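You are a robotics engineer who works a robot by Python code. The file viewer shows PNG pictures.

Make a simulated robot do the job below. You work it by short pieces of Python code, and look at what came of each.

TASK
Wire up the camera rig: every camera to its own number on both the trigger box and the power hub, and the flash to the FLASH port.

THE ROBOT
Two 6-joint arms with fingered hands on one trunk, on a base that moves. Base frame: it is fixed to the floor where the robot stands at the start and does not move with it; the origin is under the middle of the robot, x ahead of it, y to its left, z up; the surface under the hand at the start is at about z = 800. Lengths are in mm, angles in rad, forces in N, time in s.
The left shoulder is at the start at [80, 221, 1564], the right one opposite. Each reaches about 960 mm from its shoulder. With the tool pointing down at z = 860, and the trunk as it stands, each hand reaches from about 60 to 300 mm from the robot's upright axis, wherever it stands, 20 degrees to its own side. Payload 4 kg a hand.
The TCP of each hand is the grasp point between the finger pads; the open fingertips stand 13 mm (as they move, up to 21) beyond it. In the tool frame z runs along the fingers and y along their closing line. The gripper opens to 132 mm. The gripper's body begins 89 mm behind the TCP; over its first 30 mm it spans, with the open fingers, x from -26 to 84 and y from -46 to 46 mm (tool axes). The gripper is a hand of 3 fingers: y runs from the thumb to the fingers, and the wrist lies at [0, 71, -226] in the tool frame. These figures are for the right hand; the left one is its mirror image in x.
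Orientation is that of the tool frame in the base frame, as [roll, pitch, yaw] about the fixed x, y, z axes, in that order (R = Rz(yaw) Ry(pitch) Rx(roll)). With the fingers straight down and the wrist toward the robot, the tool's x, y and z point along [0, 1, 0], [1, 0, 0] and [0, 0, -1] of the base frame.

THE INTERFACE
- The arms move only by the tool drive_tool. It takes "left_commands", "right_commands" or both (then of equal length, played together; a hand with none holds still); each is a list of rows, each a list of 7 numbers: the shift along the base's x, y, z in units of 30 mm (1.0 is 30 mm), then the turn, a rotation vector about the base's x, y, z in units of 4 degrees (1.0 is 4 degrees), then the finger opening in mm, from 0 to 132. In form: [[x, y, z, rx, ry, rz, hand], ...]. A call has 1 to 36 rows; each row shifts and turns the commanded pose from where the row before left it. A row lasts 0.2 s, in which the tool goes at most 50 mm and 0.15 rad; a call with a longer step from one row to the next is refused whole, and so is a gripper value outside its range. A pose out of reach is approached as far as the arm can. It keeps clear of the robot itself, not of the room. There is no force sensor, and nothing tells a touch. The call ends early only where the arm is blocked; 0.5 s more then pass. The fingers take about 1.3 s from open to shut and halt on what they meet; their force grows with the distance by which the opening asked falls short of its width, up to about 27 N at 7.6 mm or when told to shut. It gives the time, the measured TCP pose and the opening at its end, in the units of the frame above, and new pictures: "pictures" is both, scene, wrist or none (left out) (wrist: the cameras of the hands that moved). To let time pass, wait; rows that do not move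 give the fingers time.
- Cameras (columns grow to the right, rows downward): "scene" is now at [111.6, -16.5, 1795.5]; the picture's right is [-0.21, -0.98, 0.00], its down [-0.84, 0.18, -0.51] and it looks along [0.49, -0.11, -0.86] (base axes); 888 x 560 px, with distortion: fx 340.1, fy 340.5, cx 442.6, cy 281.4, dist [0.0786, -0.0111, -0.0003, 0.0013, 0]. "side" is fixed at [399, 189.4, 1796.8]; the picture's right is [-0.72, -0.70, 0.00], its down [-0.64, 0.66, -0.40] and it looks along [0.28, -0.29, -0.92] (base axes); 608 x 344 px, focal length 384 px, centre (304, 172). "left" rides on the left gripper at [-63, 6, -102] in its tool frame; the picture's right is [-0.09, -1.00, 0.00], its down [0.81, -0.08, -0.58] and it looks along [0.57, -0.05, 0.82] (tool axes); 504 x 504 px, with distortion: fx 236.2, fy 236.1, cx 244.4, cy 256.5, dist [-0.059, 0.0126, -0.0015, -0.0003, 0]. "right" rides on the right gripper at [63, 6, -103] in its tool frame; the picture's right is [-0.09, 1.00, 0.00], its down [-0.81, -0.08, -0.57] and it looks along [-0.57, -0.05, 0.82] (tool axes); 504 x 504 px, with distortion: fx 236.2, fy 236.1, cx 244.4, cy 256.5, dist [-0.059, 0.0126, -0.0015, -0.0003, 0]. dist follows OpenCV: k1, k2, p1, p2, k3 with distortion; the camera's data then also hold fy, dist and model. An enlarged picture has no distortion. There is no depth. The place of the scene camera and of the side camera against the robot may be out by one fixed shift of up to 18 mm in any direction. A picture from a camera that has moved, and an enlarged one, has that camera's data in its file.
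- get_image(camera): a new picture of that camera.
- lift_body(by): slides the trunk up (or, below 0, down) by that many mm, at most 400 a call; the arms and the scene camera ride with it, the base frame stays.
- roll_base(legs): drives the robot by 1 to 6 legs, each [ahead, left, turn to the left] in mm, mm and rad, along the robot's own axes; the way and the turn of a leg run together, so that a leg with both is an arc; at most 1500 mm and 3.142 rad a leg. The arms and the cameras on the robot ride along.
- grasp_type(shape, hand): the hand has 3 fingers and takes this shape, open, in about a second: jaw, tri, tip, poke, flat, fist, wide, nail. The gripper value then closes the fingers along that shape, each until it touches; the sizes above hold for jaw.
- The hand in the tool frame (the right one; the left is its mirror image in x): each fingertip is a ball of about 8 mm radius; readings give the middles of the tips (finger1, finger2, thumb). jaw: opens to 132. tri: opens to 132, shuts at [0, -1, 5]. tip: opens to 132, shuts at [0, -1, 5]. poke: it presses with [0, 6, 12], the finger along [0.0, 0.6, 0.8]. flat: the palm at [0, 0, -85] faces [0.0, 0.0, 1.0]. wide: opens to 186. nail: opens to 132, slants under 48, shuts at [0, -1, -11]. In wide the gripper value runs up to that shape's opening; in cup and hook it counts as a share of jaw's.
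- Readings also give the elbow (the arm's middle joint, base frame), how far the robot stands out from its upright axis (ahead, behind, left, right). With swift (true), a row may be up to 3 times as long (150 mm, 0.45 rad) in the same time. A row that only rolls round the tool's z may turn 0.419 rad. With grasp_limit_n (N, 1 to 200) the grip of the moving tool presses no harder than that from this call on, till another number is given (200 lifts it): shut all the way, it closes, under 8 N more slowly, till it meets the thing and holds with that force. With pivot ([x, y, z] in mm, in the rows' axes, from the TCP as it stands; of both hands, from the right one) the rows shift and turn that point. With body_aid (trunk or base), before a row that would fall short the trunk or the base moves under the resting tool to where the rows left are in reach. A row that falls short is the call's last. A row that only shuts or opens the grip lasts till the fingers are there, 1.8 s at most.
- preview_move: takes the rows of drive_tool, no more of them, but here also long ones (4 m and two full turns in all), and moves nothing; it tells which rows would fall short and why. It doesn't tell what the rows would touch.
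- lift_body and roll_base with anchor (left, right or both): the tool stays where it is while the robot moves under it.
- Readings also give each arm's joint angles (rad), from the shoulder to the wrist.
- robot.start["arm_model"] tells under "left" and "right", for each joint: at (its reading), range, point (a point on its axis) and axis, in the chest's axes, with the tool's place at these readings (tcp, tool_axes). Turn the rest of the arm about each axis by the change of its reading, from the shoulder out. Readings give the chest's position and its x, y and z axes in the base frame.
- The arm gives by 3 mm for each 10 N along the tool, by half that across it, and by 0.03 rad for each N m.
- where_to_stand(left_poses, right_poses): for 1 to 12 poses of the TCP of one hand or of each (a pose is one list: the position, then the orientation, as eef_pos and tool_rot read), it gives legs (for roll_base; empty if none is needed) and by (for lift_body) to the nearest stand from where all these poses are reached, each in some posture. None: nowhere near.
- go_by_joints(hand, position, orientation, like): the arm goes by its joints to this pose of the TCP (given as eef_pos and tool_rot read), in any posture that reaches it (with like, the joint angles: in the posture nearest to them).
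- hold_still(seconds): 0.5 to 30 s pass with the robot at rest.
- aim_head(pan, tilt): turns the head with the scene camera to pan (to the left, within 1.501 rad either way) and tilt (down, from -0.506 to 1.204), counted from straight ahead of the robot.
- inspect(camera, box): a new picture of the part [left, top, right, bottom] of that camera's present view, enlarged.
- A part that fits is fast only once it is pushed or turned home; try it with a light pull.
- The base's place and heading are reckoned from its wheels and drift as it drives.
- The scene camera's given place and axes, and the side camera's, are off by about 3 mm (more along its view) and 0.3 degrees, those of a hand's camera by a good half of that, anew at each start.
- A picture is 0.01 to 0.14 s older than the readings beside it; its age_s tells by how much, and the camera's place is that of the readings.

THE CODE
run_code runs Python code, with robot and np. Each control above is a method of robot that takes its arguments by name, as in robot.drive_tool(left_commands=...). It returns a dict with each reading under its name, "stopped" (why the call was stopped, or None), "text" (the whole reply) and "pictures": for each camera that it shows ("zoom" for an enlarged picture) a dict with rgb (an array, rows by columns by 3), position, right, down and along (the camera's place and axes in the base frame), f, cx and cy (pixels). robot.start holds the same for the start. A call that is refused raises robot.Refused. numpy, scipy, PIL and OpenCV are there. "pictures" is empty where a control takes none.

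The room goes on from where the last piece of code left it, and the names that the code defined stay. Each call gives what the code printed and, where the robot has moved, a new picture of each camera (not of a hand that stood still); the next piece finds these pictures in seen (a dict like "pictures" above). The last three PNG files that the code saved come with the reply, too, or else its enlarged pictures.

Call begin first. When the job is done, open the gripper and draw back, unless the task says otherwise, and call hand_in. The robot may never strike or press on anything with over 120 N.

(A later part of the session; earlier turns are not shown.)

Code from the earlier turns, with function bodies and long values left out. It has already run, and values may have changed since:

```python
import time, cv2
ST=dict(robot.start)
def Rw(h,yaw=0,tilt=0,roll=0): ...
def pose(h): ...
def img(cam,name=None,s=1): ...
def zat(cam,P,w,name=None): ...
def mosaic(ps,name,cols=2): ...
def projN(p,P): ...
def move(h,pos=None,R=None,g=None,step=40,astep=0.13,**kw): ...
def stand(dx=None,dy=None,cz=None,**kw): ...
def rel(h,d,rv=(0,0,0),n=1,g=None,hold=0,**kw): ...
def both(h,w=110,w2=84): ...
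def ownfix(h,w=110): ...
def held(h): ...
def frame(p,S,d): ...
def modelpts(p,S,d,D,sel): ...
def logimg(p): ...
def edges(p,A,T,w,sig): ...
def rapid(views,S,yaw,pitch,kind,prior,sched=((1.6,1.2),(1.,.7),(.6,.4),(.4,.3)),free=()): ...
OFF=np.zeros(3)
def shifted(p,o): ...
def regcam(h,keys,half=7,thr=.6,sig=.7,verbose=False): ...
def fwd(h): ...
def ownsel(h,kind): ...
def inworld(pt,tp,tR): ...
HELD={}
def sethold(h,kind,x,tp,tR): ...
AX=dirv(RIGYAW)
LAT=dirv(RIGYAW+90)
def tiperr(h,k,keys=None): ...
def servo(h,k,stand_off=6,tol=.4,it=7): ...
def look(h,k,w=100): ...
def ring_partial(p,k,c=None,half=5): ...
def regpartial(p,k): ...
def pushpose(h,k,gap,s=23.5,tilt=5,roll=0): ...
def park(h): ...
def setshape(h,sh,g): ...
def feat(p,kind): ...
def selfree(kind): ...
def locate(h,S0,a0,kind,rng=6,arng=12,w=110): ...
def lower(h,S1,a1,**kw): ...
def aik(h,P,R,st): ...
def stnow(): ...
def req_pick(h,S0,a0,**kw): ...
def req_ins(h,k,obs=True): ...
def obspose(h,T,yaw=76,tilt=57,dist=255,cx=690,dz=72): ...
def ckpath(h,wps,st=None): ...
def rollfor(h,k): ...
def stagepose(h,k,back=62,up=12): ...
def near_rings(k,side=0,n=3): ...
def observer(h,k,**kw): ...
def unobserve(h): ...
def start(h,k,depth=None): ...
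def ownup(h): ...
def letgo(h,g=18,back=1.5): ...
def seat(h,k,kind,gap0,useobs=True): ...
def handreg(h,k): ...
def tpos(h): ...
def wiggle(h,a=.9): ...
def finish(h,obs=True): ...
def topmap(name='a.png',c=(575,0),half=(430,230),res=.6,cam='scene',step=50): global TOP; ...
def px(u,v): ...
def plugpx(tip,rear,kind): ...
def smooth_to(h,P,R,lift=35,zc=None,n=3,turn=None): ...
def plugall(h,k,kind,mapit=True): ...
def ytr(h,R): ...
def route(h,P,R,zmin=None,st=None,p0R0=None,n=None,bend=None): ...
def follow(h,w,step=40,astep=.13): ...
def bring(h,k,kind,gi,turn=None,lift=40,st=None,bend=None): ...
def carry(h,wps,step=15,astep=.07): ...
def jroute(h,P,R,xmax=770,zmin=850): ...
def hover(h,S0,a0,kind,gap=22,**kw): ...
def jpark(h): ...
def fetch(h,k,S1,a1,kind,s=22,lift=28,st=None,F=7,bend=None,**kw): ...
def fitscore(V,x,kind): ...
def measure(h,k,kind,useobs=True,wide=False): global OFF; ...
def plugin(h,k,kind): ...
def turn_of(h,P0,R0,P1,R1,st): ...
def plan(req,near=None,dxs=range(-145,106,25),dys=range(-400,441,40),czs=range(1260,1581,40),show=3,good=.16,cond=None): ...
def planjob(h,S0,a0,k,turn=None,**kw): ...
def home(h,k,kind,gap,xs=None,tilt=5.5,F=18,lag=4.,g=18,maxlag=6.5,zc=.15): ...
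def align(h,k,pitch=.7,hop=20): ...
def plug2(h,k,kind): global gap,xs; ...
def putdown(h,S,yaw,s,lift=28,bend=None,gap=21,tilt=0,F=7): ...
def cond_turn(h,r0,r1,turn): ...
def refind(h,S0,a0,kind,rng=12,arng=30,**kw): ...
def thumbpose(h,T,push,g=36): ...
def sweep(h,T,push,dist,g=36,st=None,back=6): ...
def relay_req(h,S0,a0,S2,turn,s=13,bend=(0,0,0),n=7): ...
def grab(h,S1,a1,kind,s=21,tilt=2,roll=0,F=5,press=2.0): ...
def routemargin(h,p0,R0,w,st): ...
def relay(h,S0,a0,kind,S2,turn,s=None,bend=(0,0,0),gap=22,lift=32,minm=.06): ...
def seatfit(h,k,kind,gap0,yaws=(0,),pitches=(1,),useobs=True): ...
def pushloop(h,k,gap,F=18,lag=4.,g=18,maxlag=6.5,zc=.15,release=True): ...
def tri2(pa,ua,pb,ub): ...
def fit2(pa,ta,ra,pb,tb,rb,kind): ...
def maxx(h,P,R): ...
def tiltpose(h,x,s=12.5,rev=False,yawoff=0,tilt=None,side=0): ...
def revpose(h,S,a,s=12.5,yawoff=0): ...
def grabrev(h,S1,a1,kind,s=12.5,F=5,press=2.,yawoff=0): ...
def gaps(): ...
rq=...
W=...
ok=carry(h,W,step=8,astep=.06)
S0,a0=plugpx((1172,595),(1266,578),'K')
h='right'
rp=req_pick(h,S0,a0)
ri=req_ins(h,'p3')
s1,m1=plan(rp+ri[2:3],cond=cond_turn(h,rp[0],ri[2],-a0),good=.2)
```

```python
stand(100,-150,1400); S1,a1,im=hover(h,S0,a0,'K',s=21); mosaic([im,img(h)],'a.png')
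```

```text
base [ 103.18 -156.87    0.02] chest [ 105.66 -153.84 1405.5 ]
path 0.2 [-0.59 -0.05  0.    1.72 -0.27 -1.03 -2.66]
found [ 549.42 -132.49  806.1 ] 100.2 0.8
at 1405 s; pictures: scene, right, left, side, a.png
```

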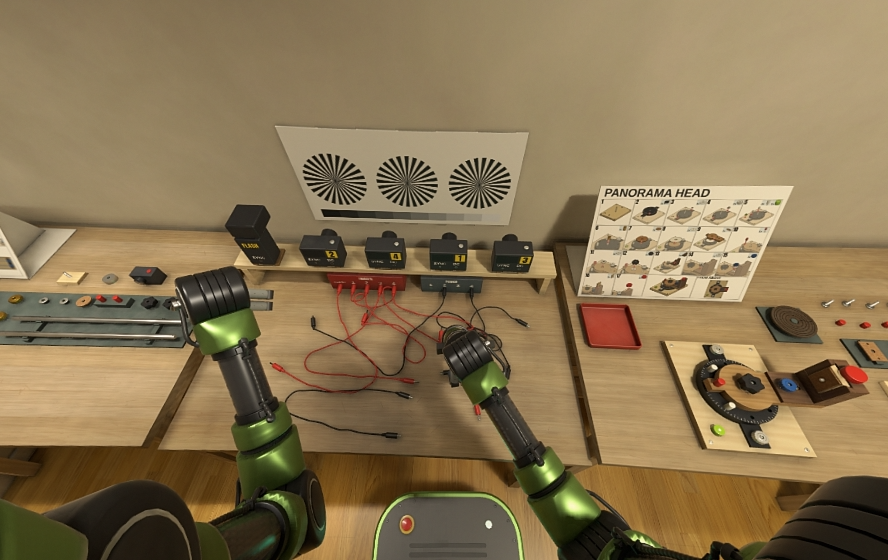

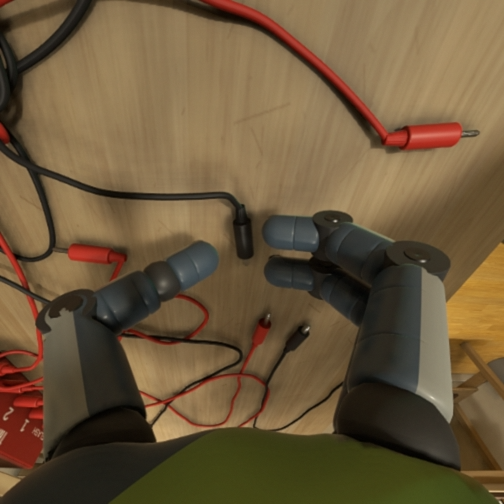

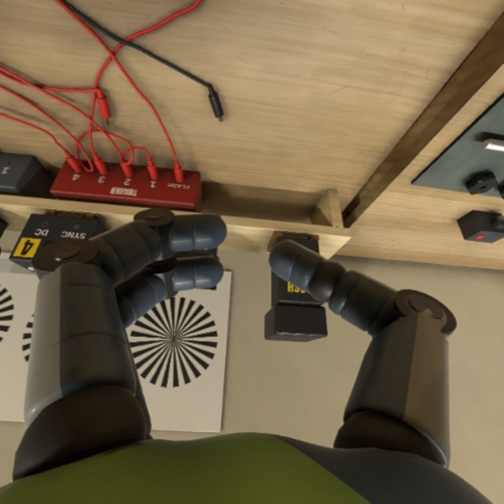

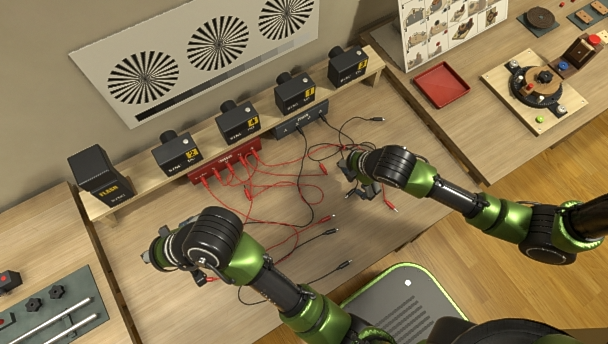

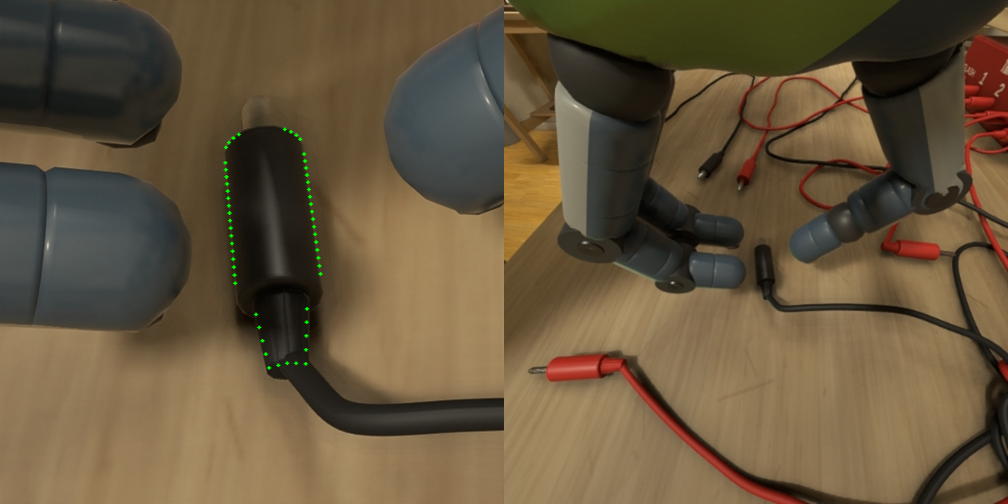

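```python
lower(h,S1,a1,s=21); gi=grab(h,S1,a1,'K',s=21); rel(h,[0,0,0],g=0,grasp_limit_n=7)
if held(h):
    W=[(np.array([560,-150,826.]),Rw(h,92,2)),(np.array([595,-135,834.]),Rw(h,62,2)),(np.array([640,-140,838.]),Rw(h,32,2))]; print([round(aik(h,a,b,stnow())[0],2) for a,b in W])
    ok=carry(h,W,step=10,astep=.06)
mosaic(gi+[ownfix(h)],'a.png',2)
```

```text
grab [ 549.29 -132.65  806.1 ] 99.9 0.84 [ -0.15   0.71 -15.32]
grab [ 549.93 -132.35  806.1 ] 99.9 0.89 [ 0.32 -0.66 -3.18]
down [ 553.88 -150.82  797.9 ]
gap 6.4
[np.float64(0.24), np.float64(0.39), np.float64(0.34)]
carried to [ 639.72 -139.91  839.6 ] 6.2
at 1417 s; pictures: scene, right, side, a.png
```

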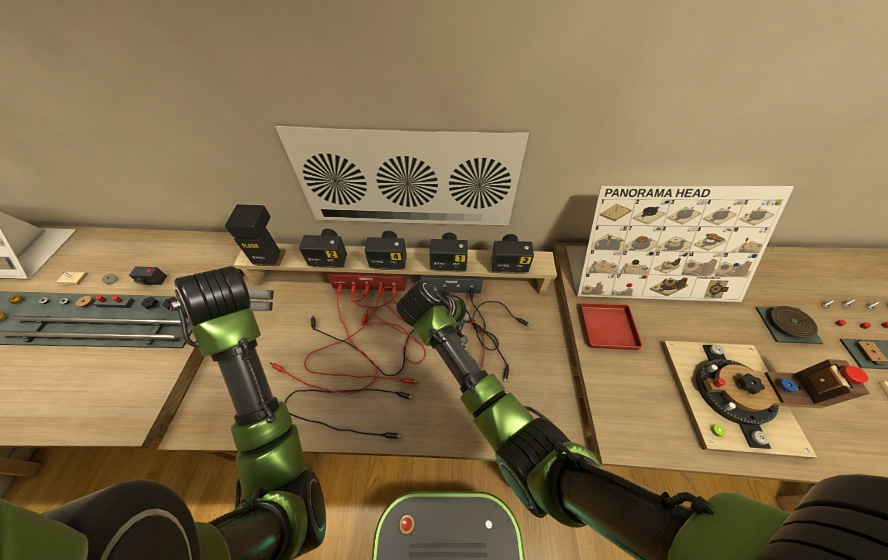

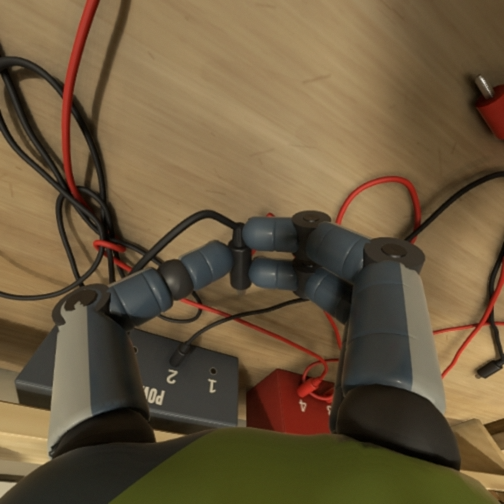

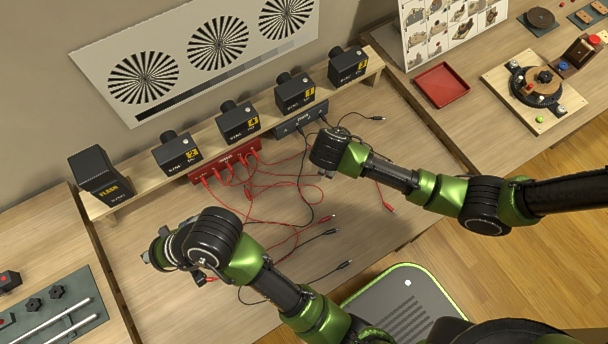

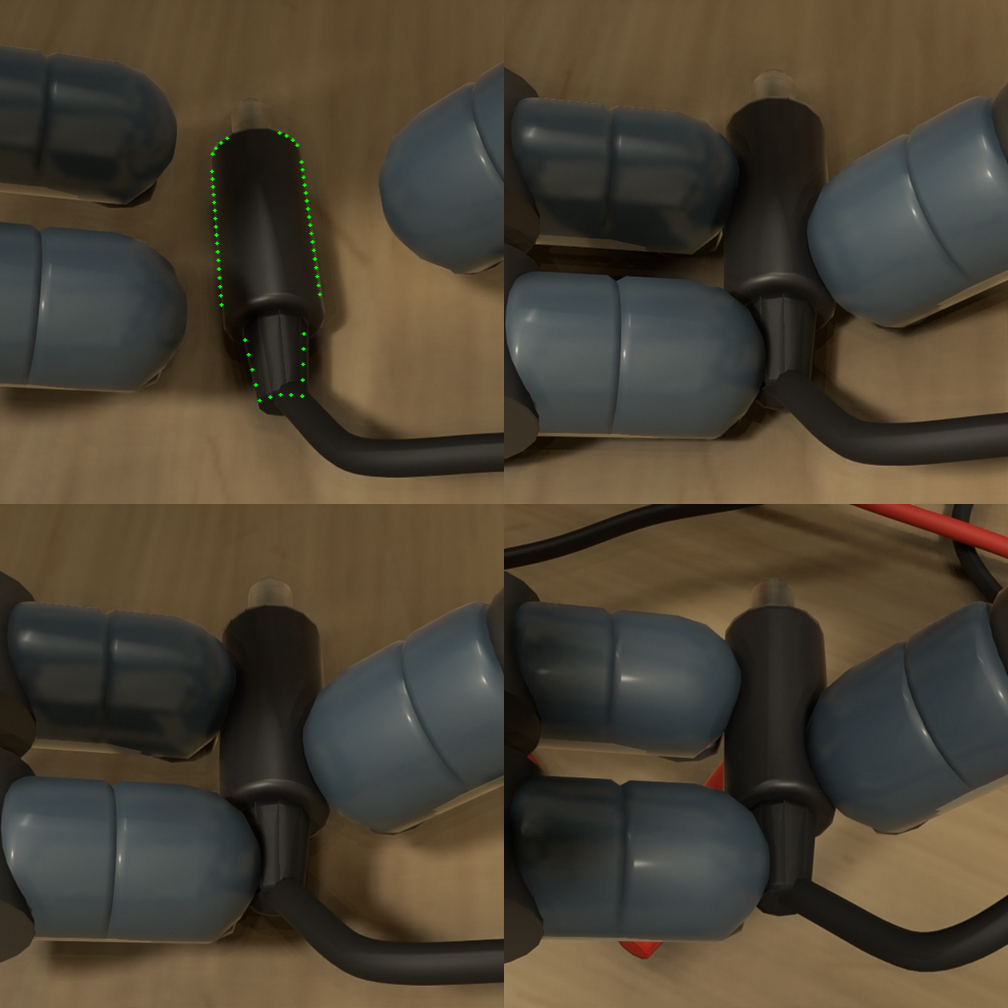

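```python
stand(100,35,1380,anchor=h); print(pose(h)[0],ST[h+'_finger_gap']); k='p3'
P,R=stagepose(h,k,up=19); ok=carry(h,[(np.array([670,-152,840.]),Rw(h,15,2)),(P,R)],step=10,astep=.06)
if ok: observer(h,k); ims=measure(h,k,'K'); mosaic(ims,'a.png')
```

```text
base [97.6  37.42  0.02] chest [ 101.31   37.76 1380.1 ]
[ 638.46 -142.46  840.2 ] 6.2
carried to [ 703.47 -164.14  836.2 ] 6.2
obs path 0.16
own reg [-3.48 10.13  0.14] ['p3']
obs reg [-3.    9.49 -0.88] ['p1']
in hand [-21.05  -3.26  -6.14] [-2.8   0.16] q 0.83 [0.74 0.93] 25
at 1439 s; pictures: scene, right, left, side, a.png
```

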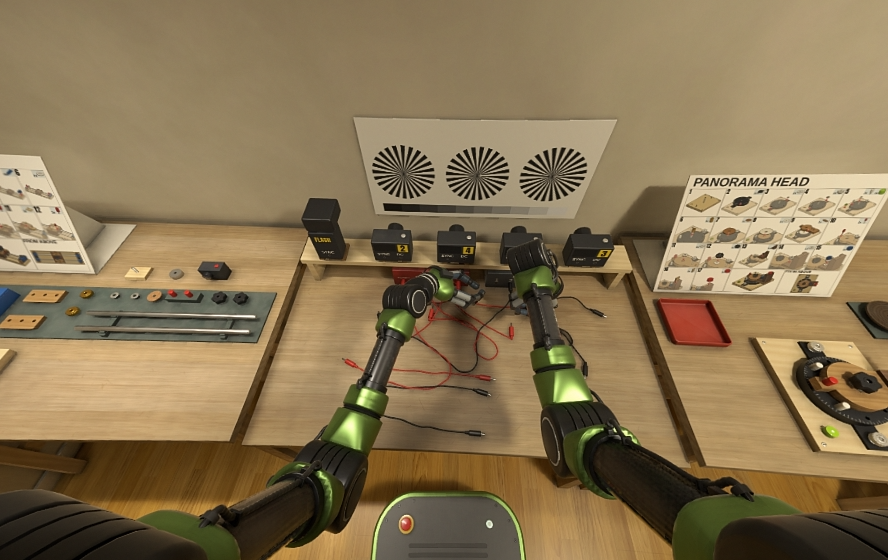

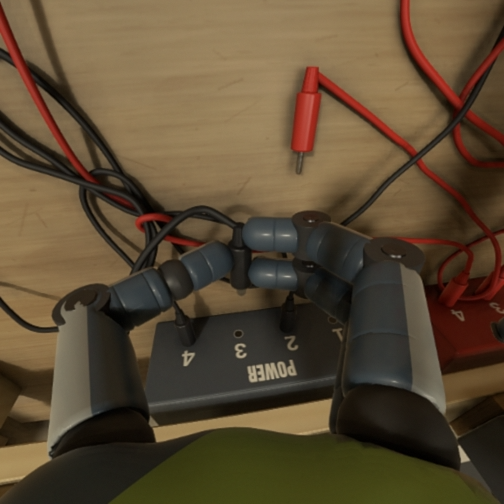

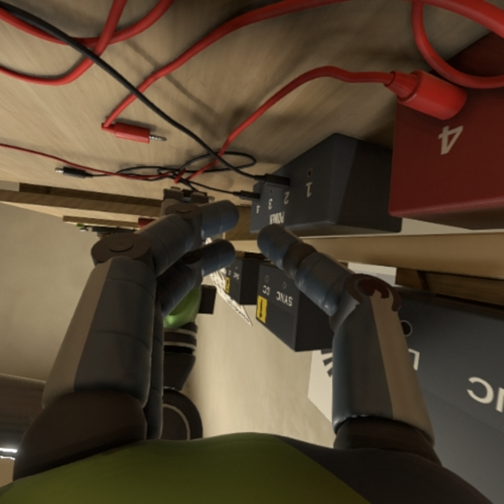

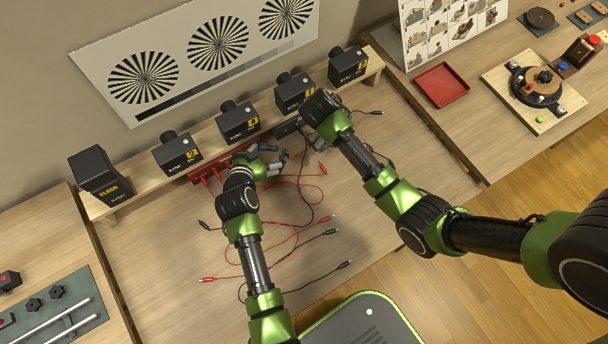

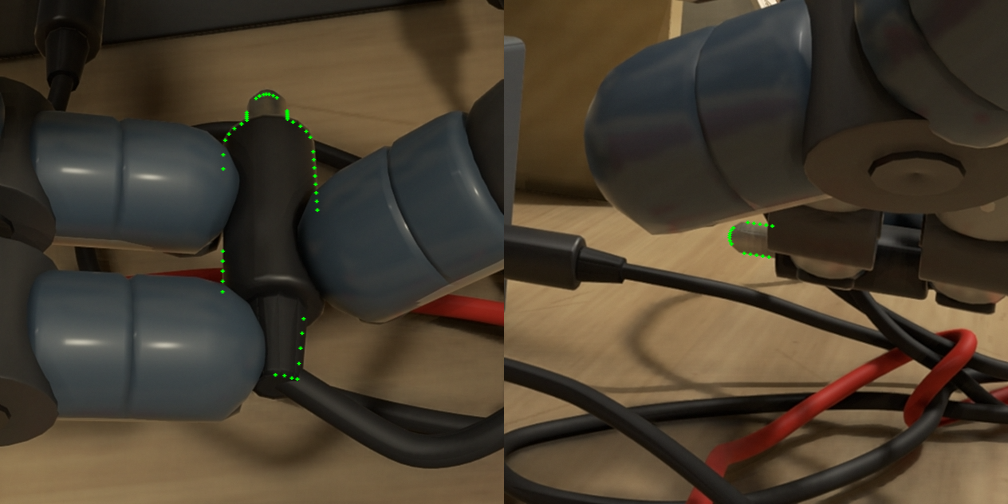

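```python
def slipref(h):
    p=ownup(h); H=HELD[h]; a=projN(p,np.array([H['S']-25*H['d'],H['S']-20*H['d']])); return p,a
def slipof(h,ref):
    p0,a=ref; p=ownup(h); u,v=a[0]; u=int(round(u)); v=int(round(v)); g0=np.log(p0['rgb'].astype(np.float32).sum(2)+12); g1=np.log(p['rgb'].astype(np.float32).sum(2)+12)
    f=lambda g:cv2.Sobel(cv2.GaussianBlur(g,(0,0),1.5),cv2.CV_32F,0,1)
    T=f(g0)[v-48:v+30,u-16:u+16]; S=f(g1)[v-60:v+85,u-30:u+30]; r=cv2.matchTemplate(S,T,cv2.TM_CCOEFF_NORMED); j,i=np.unravel_index(r.argmax(),r.shape)
    return (j-12)/abs(a[0][1]-a[1][1])*5,float(r.max()),p
def start2(h,k,depth=None,F=15):
    kind=HELD[h]['kind']; depth=depth or (7. if kind=='R' else 5.3); e=tiperr(h,k)[0]; ref=slipref(h); ims=[ref[0]]; x0=tpos(h)
    rel(h,(1.8-e[0])*AX-.7*(e[1]*LAT+[0,0,e[2]]),n=5,hold=2); rel(h,[0,0,0],g=0,grasp_limit_n=F,hold=2); log=[]
    for i in range(7):
        sl,q,p=slipof(h,ref); tr=e[0]+(tpos(h)-x0)@AX; dp=tr-sl; log.append('%.1f/%.1f(%.2f)'%(dp,sl,q))
        if i==0: ims.append(p)
        if dp>depth or sl>3. or tr>depth+3.2: break
        rel(h,min(1.8,depth+.8-dp)*AX,n=2,hold=1); wiggle(h,.8)
    print('depth/slip',' '.join(log),'gap',ST[h+'_finger_gap']); ims.append(p)
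    return dp,sl,ims
ok=align(h,k,hop=22)
if ok:
    i0=look(h,k); dp,sl,ims=start2(h,k); mosaic(i0+ims+[look(h,k)[1]],'a.png',3)
else: mosaic(look(h,k),'a.png')
```

```text
align [-66.22   4.11  18.54] [-2.8   0.16] [ 0.   -0.54  2.  ] tilt needed 3.7
servo [-9.43 -0.66 -1.22] [-0.99  0.63] ['p3']
servo [-6.23  0.4  -0.17] [-0.95  0.67] ['p3']
depth/slip 3.8/-1.9(0.26) 5.1/-1.9(0.26) 5.6/-1.9(0.26) gap 0.3
at 1454 s; pictures: scene, right, side, a.png
```

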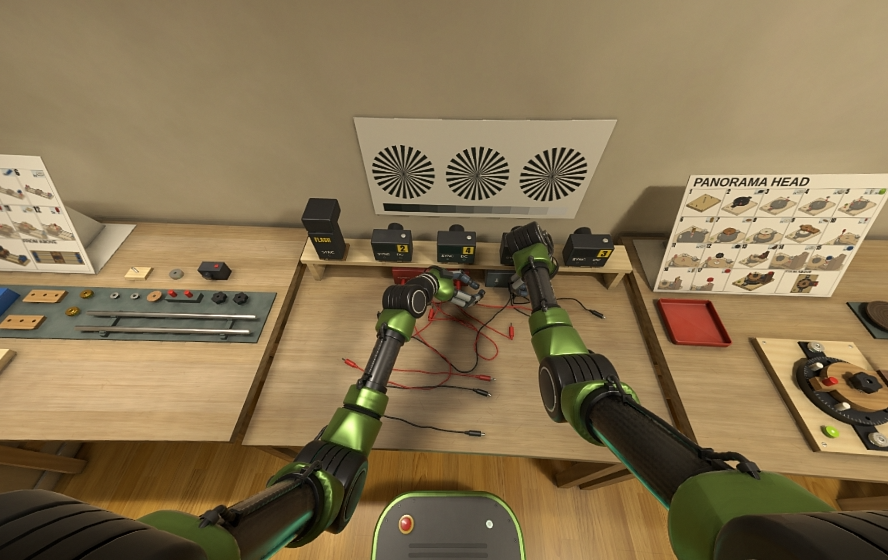

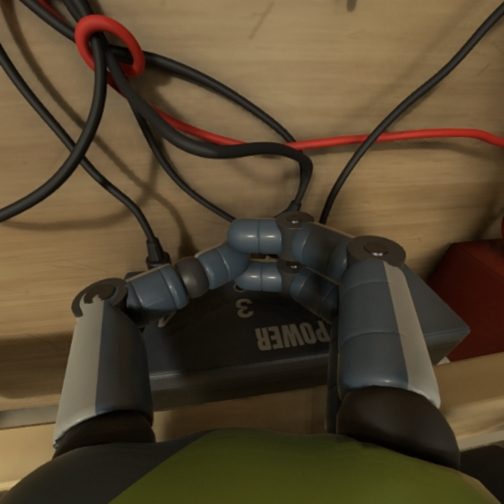

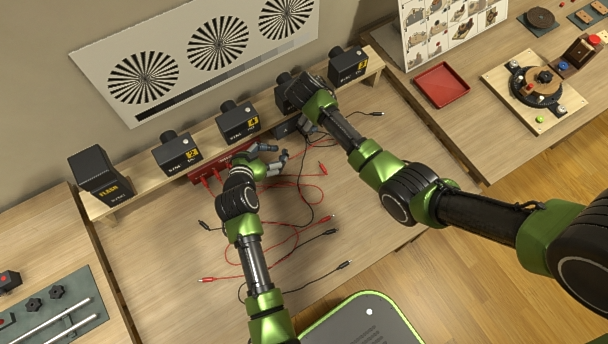

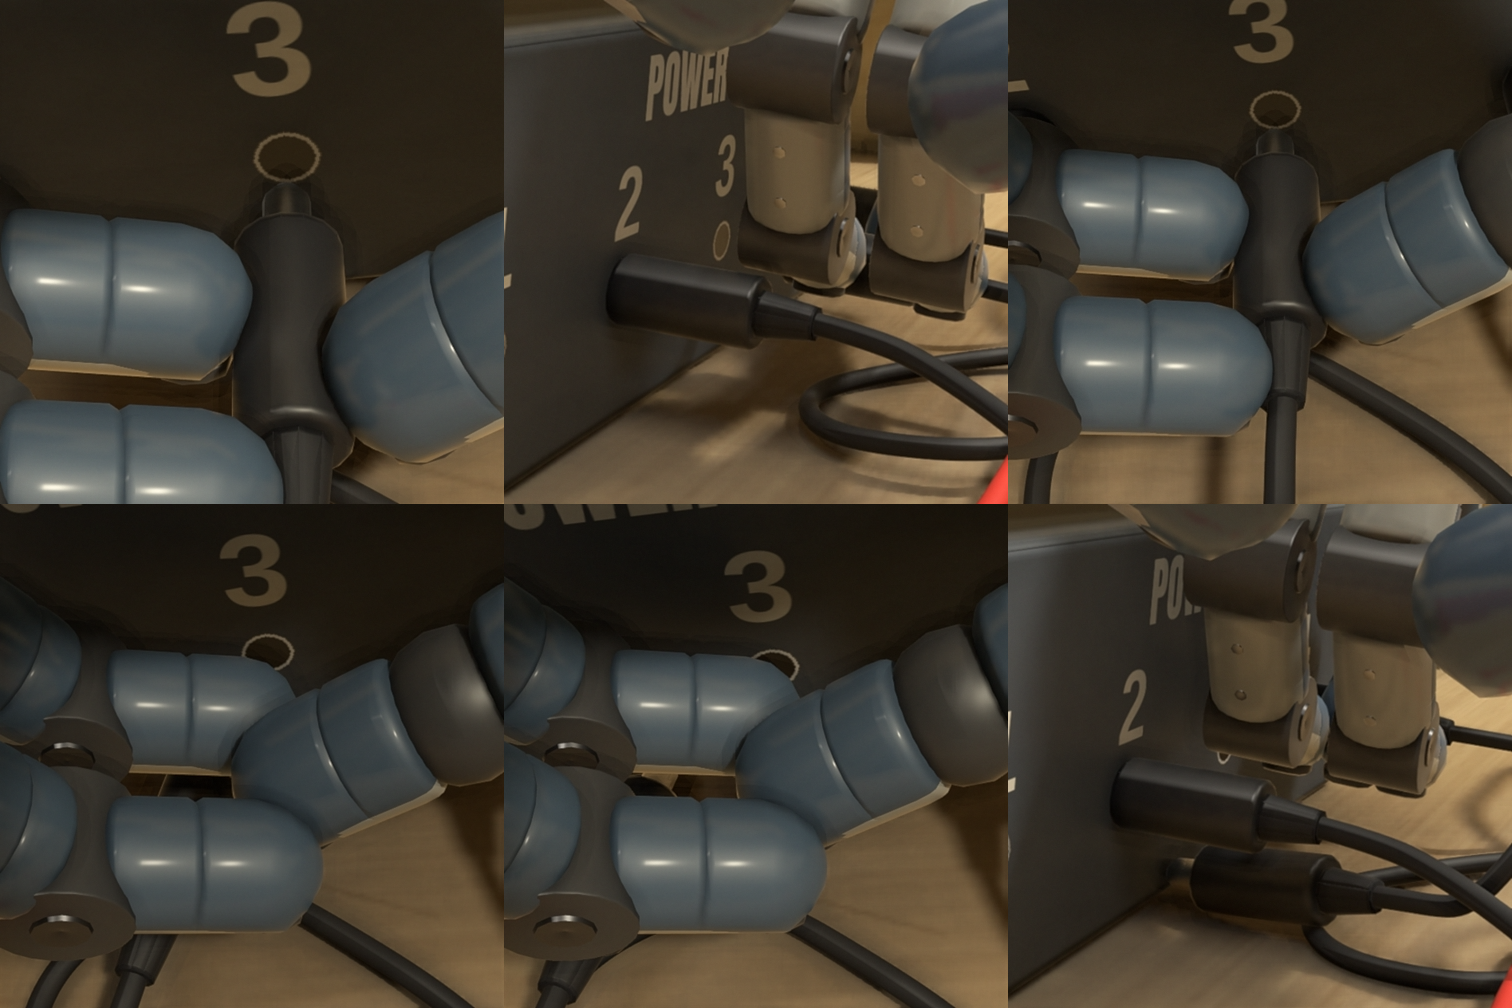

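```python
rel(h,[-10,0,25],n=2,g=21); rel(h,[-35,0,20],n=2,g=80,hold=2); c=np.array([770,-160,806.])-OFF; pa=zat(h,c,130); pb=zat('left',c,110); mosaic([pa,pb,img(h)],'a.png',3)
```

```text
at 1459 s; pictures: scene, right, side, a.png
```

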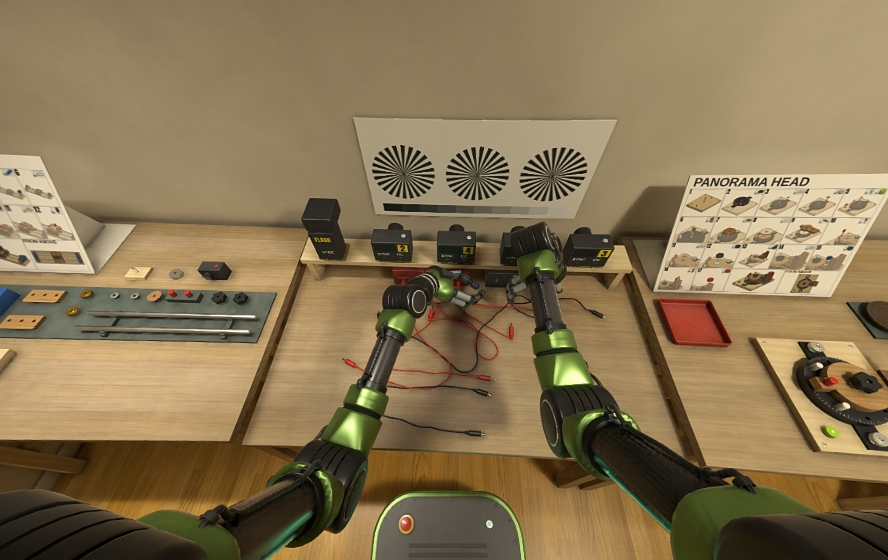

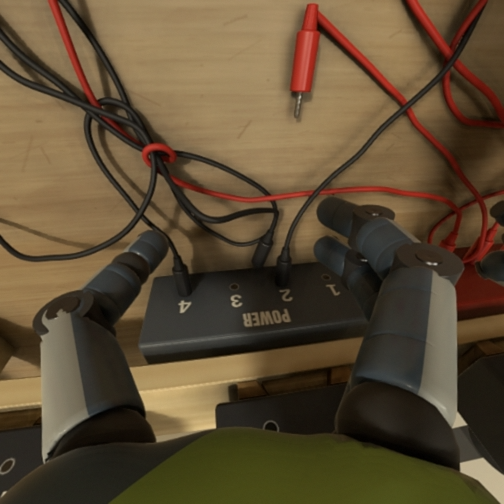

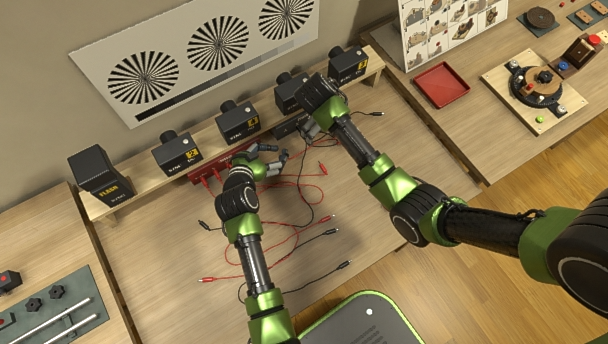

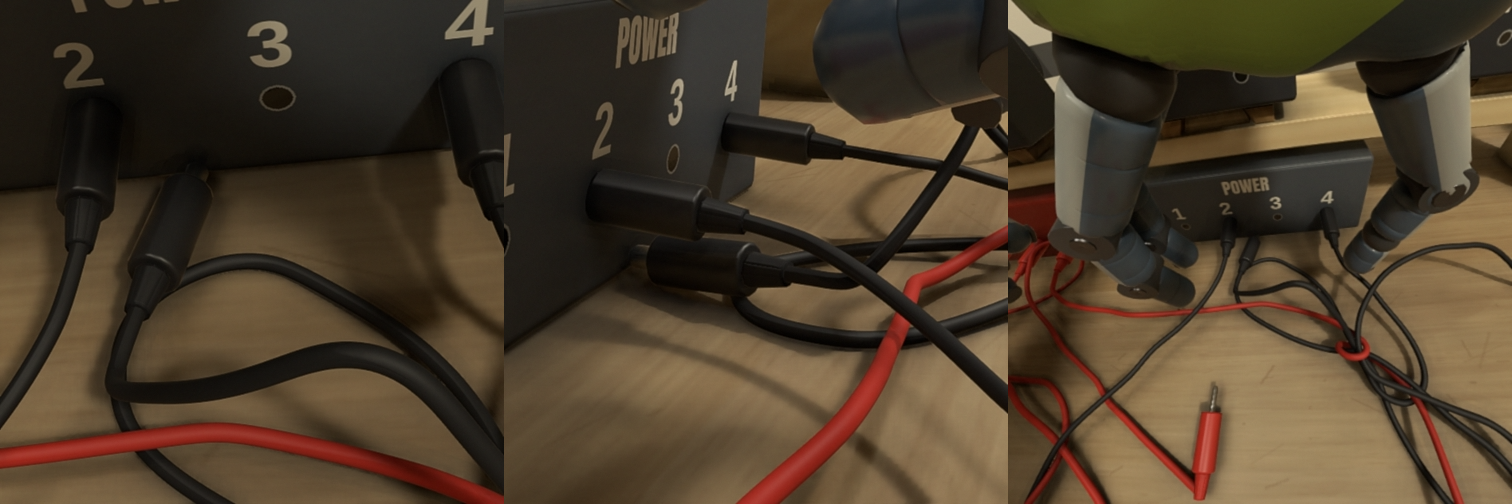

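```python
def curve3(pa,ua,pb,ub):
    """3D points: for each pixel of view a, the best point on the polyline of view b"""
    ub=np.array(ub,float); U=np.concatenate([ub[i]+(ub[i+1]-ub[i])*np.linspace(0,1,15)[:,None] for i in range(len(ub)-1)]); out=[]
    for u in ua:
        r=min((tri2(pa,u,pb,v) for v in U),key=lambda r:r[1]); out.append(r[0]); print(u,r[0].round(1),round(r[1],2))
    return np.array(out)
cb=curve3(pa,[(140,315),(118,380),(200,392),(280,365),(345,352),(420,380)],pb,np.array([(785,272),(850,281),(890,260),(930,205),(965,135),(985,110)])-[504,0])
cr=curve3(pa,[(20,455),(120,440),(220,432),(320,450),(420,478)],pb,np.array([(760,500),(830,440),(890,350),(915,280),(960,258),(1005,235)])-[504,0])
```

```text
(140, 315) [ 756.2 -143.1  810.8] 0.19
(118, 380) [ 740.8 -140.1  813.7] 0.14
(200, 392) [ 736.4 -155.7  814.2] 0.01
(280, 365) [ 746.3 -169.9  803.7] 0.13
(345, 352) [ 751.1 -182.9  797.6] 0.03
(420, 380) [ 734.1 -195.   816.2] 0.57
(20, 455) [ 734.1 -117.3  799.3] 0.0
(120, 440) [ 728.1 -141.5  815.1] 0.07
(220, 432) [ 749.5 -152.7  769. ] 0.01
(320, 450) [ 726.3 -176.3  807.8] 0.23
(420, 478) [ 719.  -192.9  809.1] 0.14
at 1459 s; pictures: none, as the robot has not moved
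```

```python
rel(h,[-45,0,0],[0,-20,0],n=4,hold=2); pc=zat(h,np.array([735,-168,820.]),130); rel(h,[45,0,10],[0,28,0],n=5,hold=2); pd=zat(h,np.array([735,-168,820.]),130); print(pc['position'],pd['position']); mosaic([pc,pd],'a.png')
```

```text
[ 583.11 -181.07  932.01] [ 674.92 -181.1   981.68]
at 1462 s; pictures: scene, right, side, a.png
```

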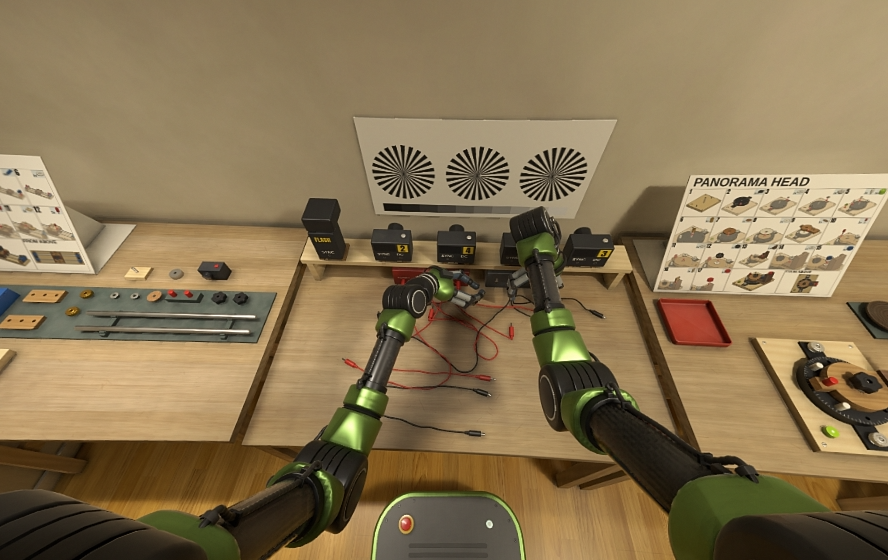

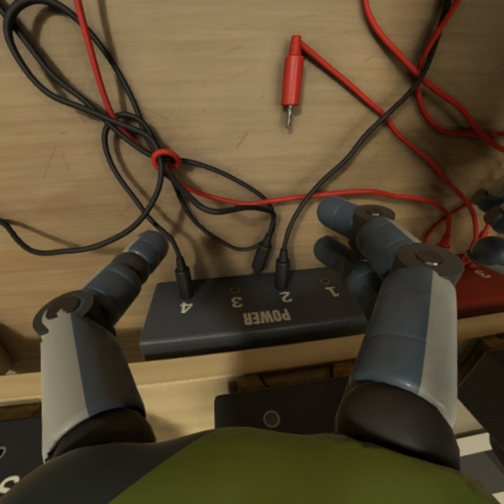

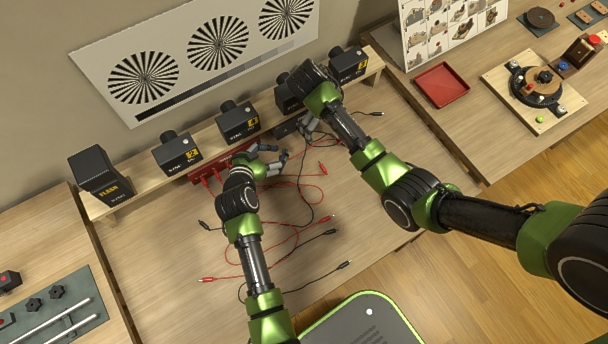

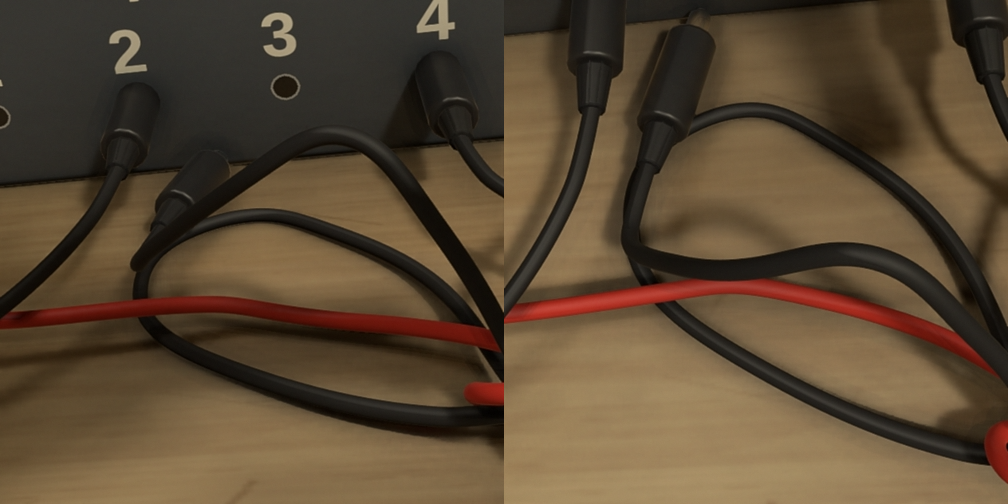

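```python
cb=curve3(pc,[(150,248),(200,205),(260,165),(305,140),(345,135),(385,160),(430,220),(480,300)],pd,np.array([(632,235),(645,258),(700,268),(760,268),(810,258),(855,252),(900,268),(950,305),(1005,370)])-[504,0])
cr=curve3(pc,[(60,315),(150,305),(220,305),(300,318),(400,328)],pd,np.array([(505,312),(640,295),(740,287),(840,305),(920,330),(990,360)])-[504,0])
```

```text
(150, 248) [ 734.3 -144.4  822.5] 0.06
(200, 205) [ 724.6 -158.   838.3] 0.05
(260, 165) [ 720.5 -170.6  848.2] 0.01
(305, 140) [ 719.7 -179.2  852.8] 0.19
(345, 135) [ 718.3 -186.1  853.7] 0.22
(385, 160) [ 715.7 -192.3  849.4] 0.01
(430, 220) [ 712.6 -199.1  838.2] 0.03
(480, 300) [ 707.5 -206.6  823.6] 0.17
(60, 315) [ 728.8 -123.8  811.4] 0.71
(150, 305) [ 729.6 -142.9  811.2] 0.35
(220, 305) [ 730.2 -157.1  808.9] 0.3
(300, 318) [ 727.8 -173.6  805.4] 0.23
(400, 328) [ 719.7 -193.7  807.6] 0.33
at 1462 s; pictures: none, as the robot has not moved
```

```python
R=Rw(h,83,-18); cc=np.array([720,-176,840.5]); P=cc-R@[0,-.5,4.4]; print(aik(h,P,R,stnow()))
w=jroute(h,P+[-10,0,50],R); print(ckpath(h,w+[(P,R)]))
```

```text
(np.float64(0.09464098592689041), array([-0.18,  0.3 ,  0.  ,  1.47, -0.47, -1.17, -2.91]))
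(0.03, array([-0.18,  0.3 ,  0.  ,  1.47, -0.47, -1.17, -2.91]))
at 1462 s; pictures: none, as the robot has not moved
```

```python
R=Rw(h,66,-14); P=cc-R@[0,-.5,4.4]; w=jroute(h,P+[-5,0,45],R); print(ckpath(h,w+[(P,R)]))
setshape(h,'jaw',34); follow(h,w); move(h,P,R,step=12); rel(h,[0,0,0],hold=2); i0=ownup(h); l0=zat('left',cc,130)
rel(h,[0,0,0],g=0,grasp_limit_n=6,hold=1); print(ST[h+'_finger_gap']); mosaic([i0,l0,ownup(h),zat('left',cc,130)],'a.png',2)
```

```text
(0.19, array([-0.17,  0.35,  0.  ,  1.4 , -0.56, -1.28, -2.61]))
0.1
at 1473 s; pictures: scene, right, side, a.png
```

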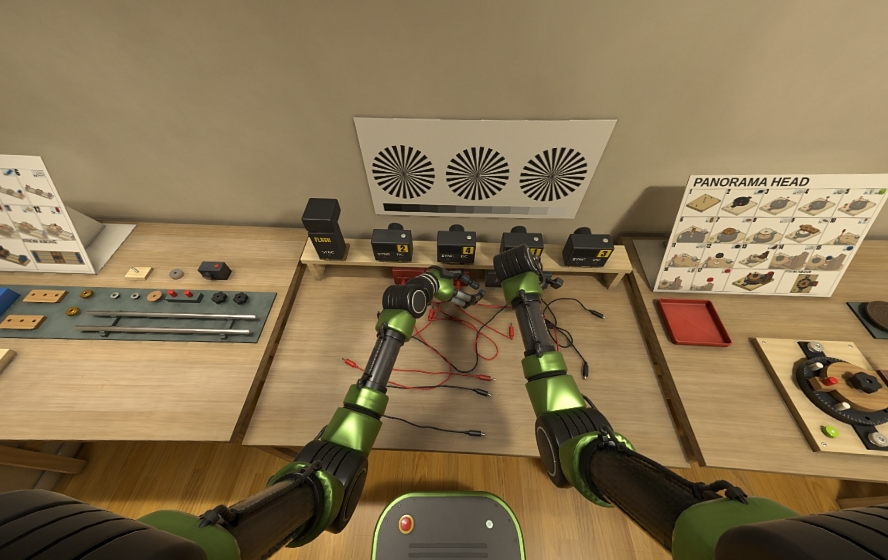

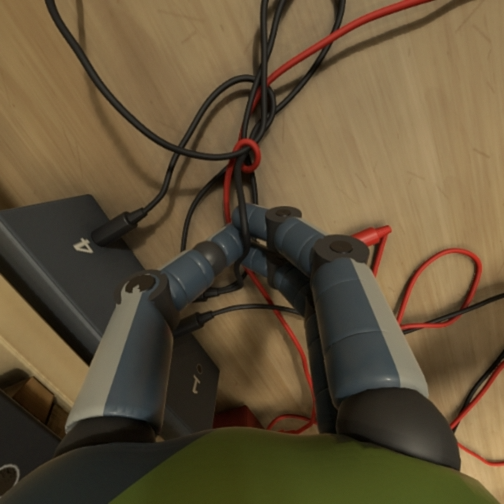

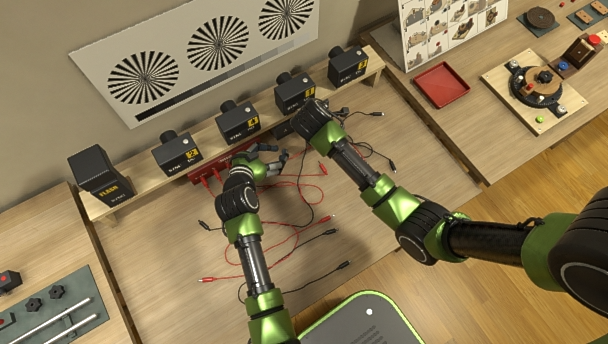

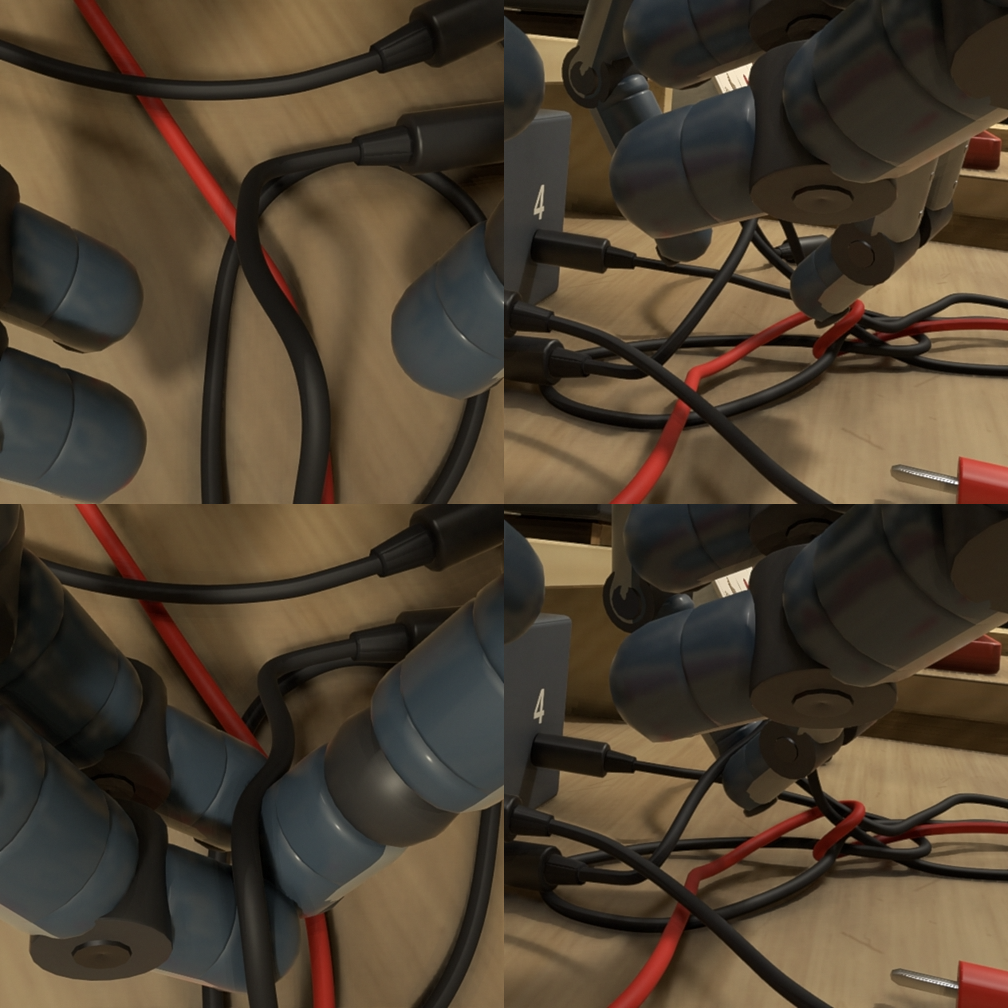

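```python
ims=[]
for P_ in ([700,-170,868],[665,-165,880],[625,-165,880]):
    move(h,np.array(P_,float),Rw(h,64,-8),step=10); rel(h,[0,0,0],hold=1); ims+=[zat('left',np.array([690,-160,825.]),200),img(h)]
mosaic(ims[0::2]+ims[1::2],'a.png',3)
```

```text
at 1480 s; pictures: scene, right, side, a.png
```

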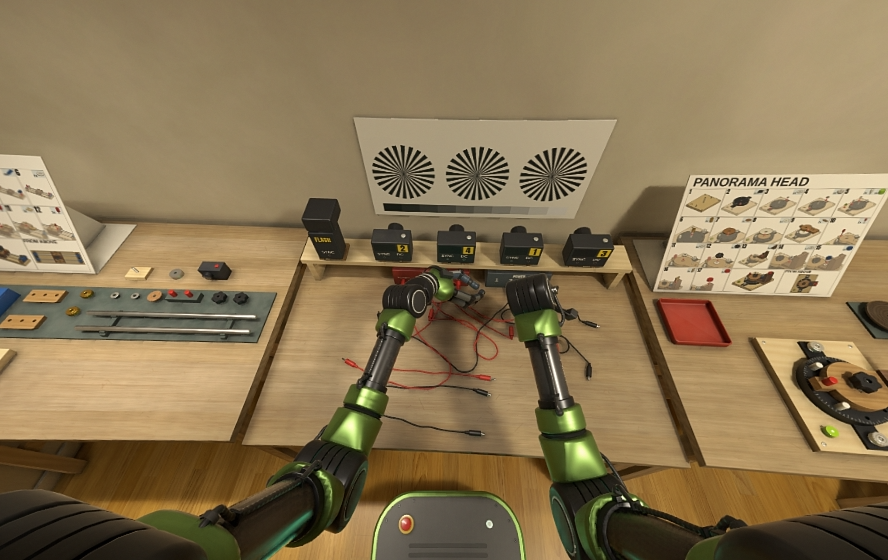

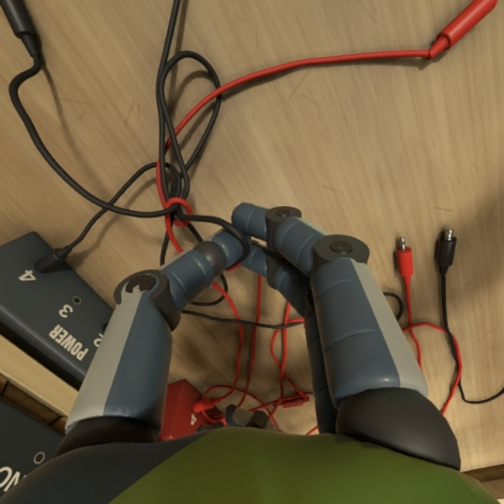

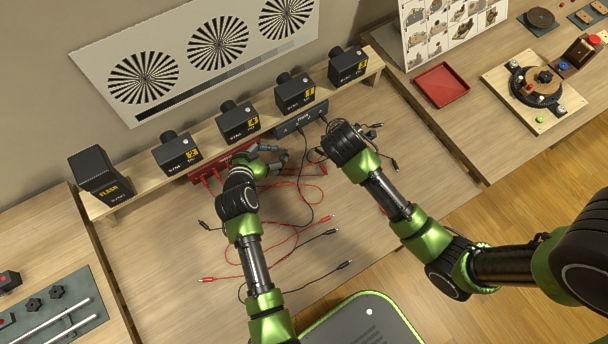

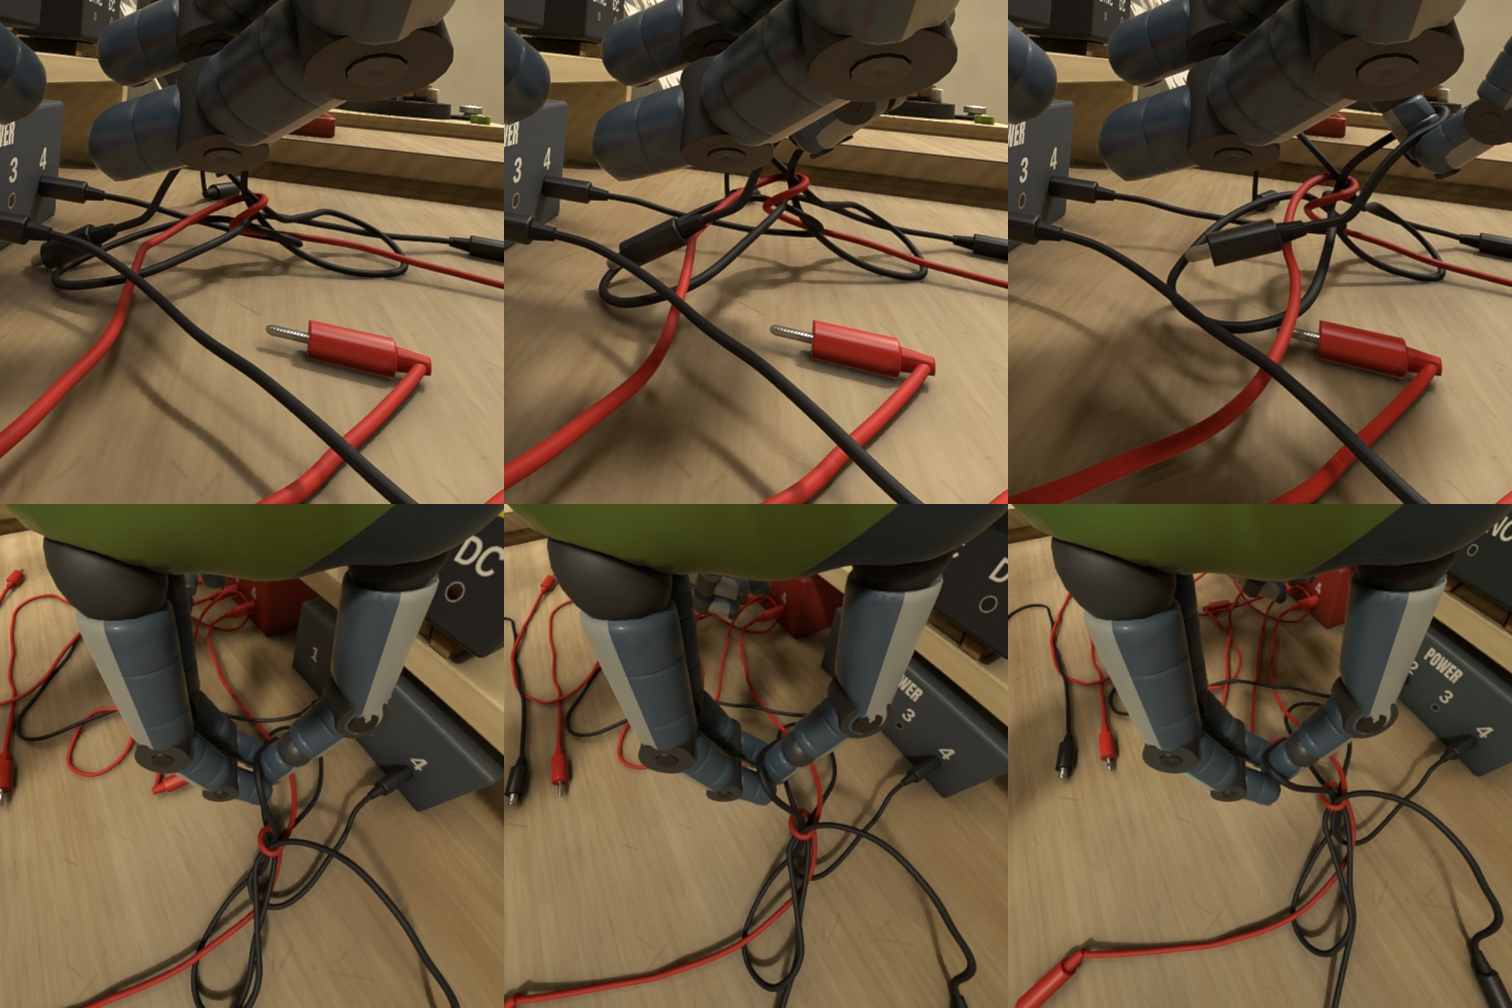

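```python
ims=[]
for P_ in ([590,-168,874],[560,-172,860],[540,-178,842]):
    move(h,np.array(P_,float),Rw(h,64,-5),step=8); rel(h,[0,0,0],hold=1); ims+=[zat('left',np.array([630,-160,815.]),200),zat('side',np.array([620,-170,815.]),130)]
mosaic(ims[0::2]+ims[1::2],'a.png',3)
```

```text
at 1490 s; pictures: scene, right, side, a.png
```

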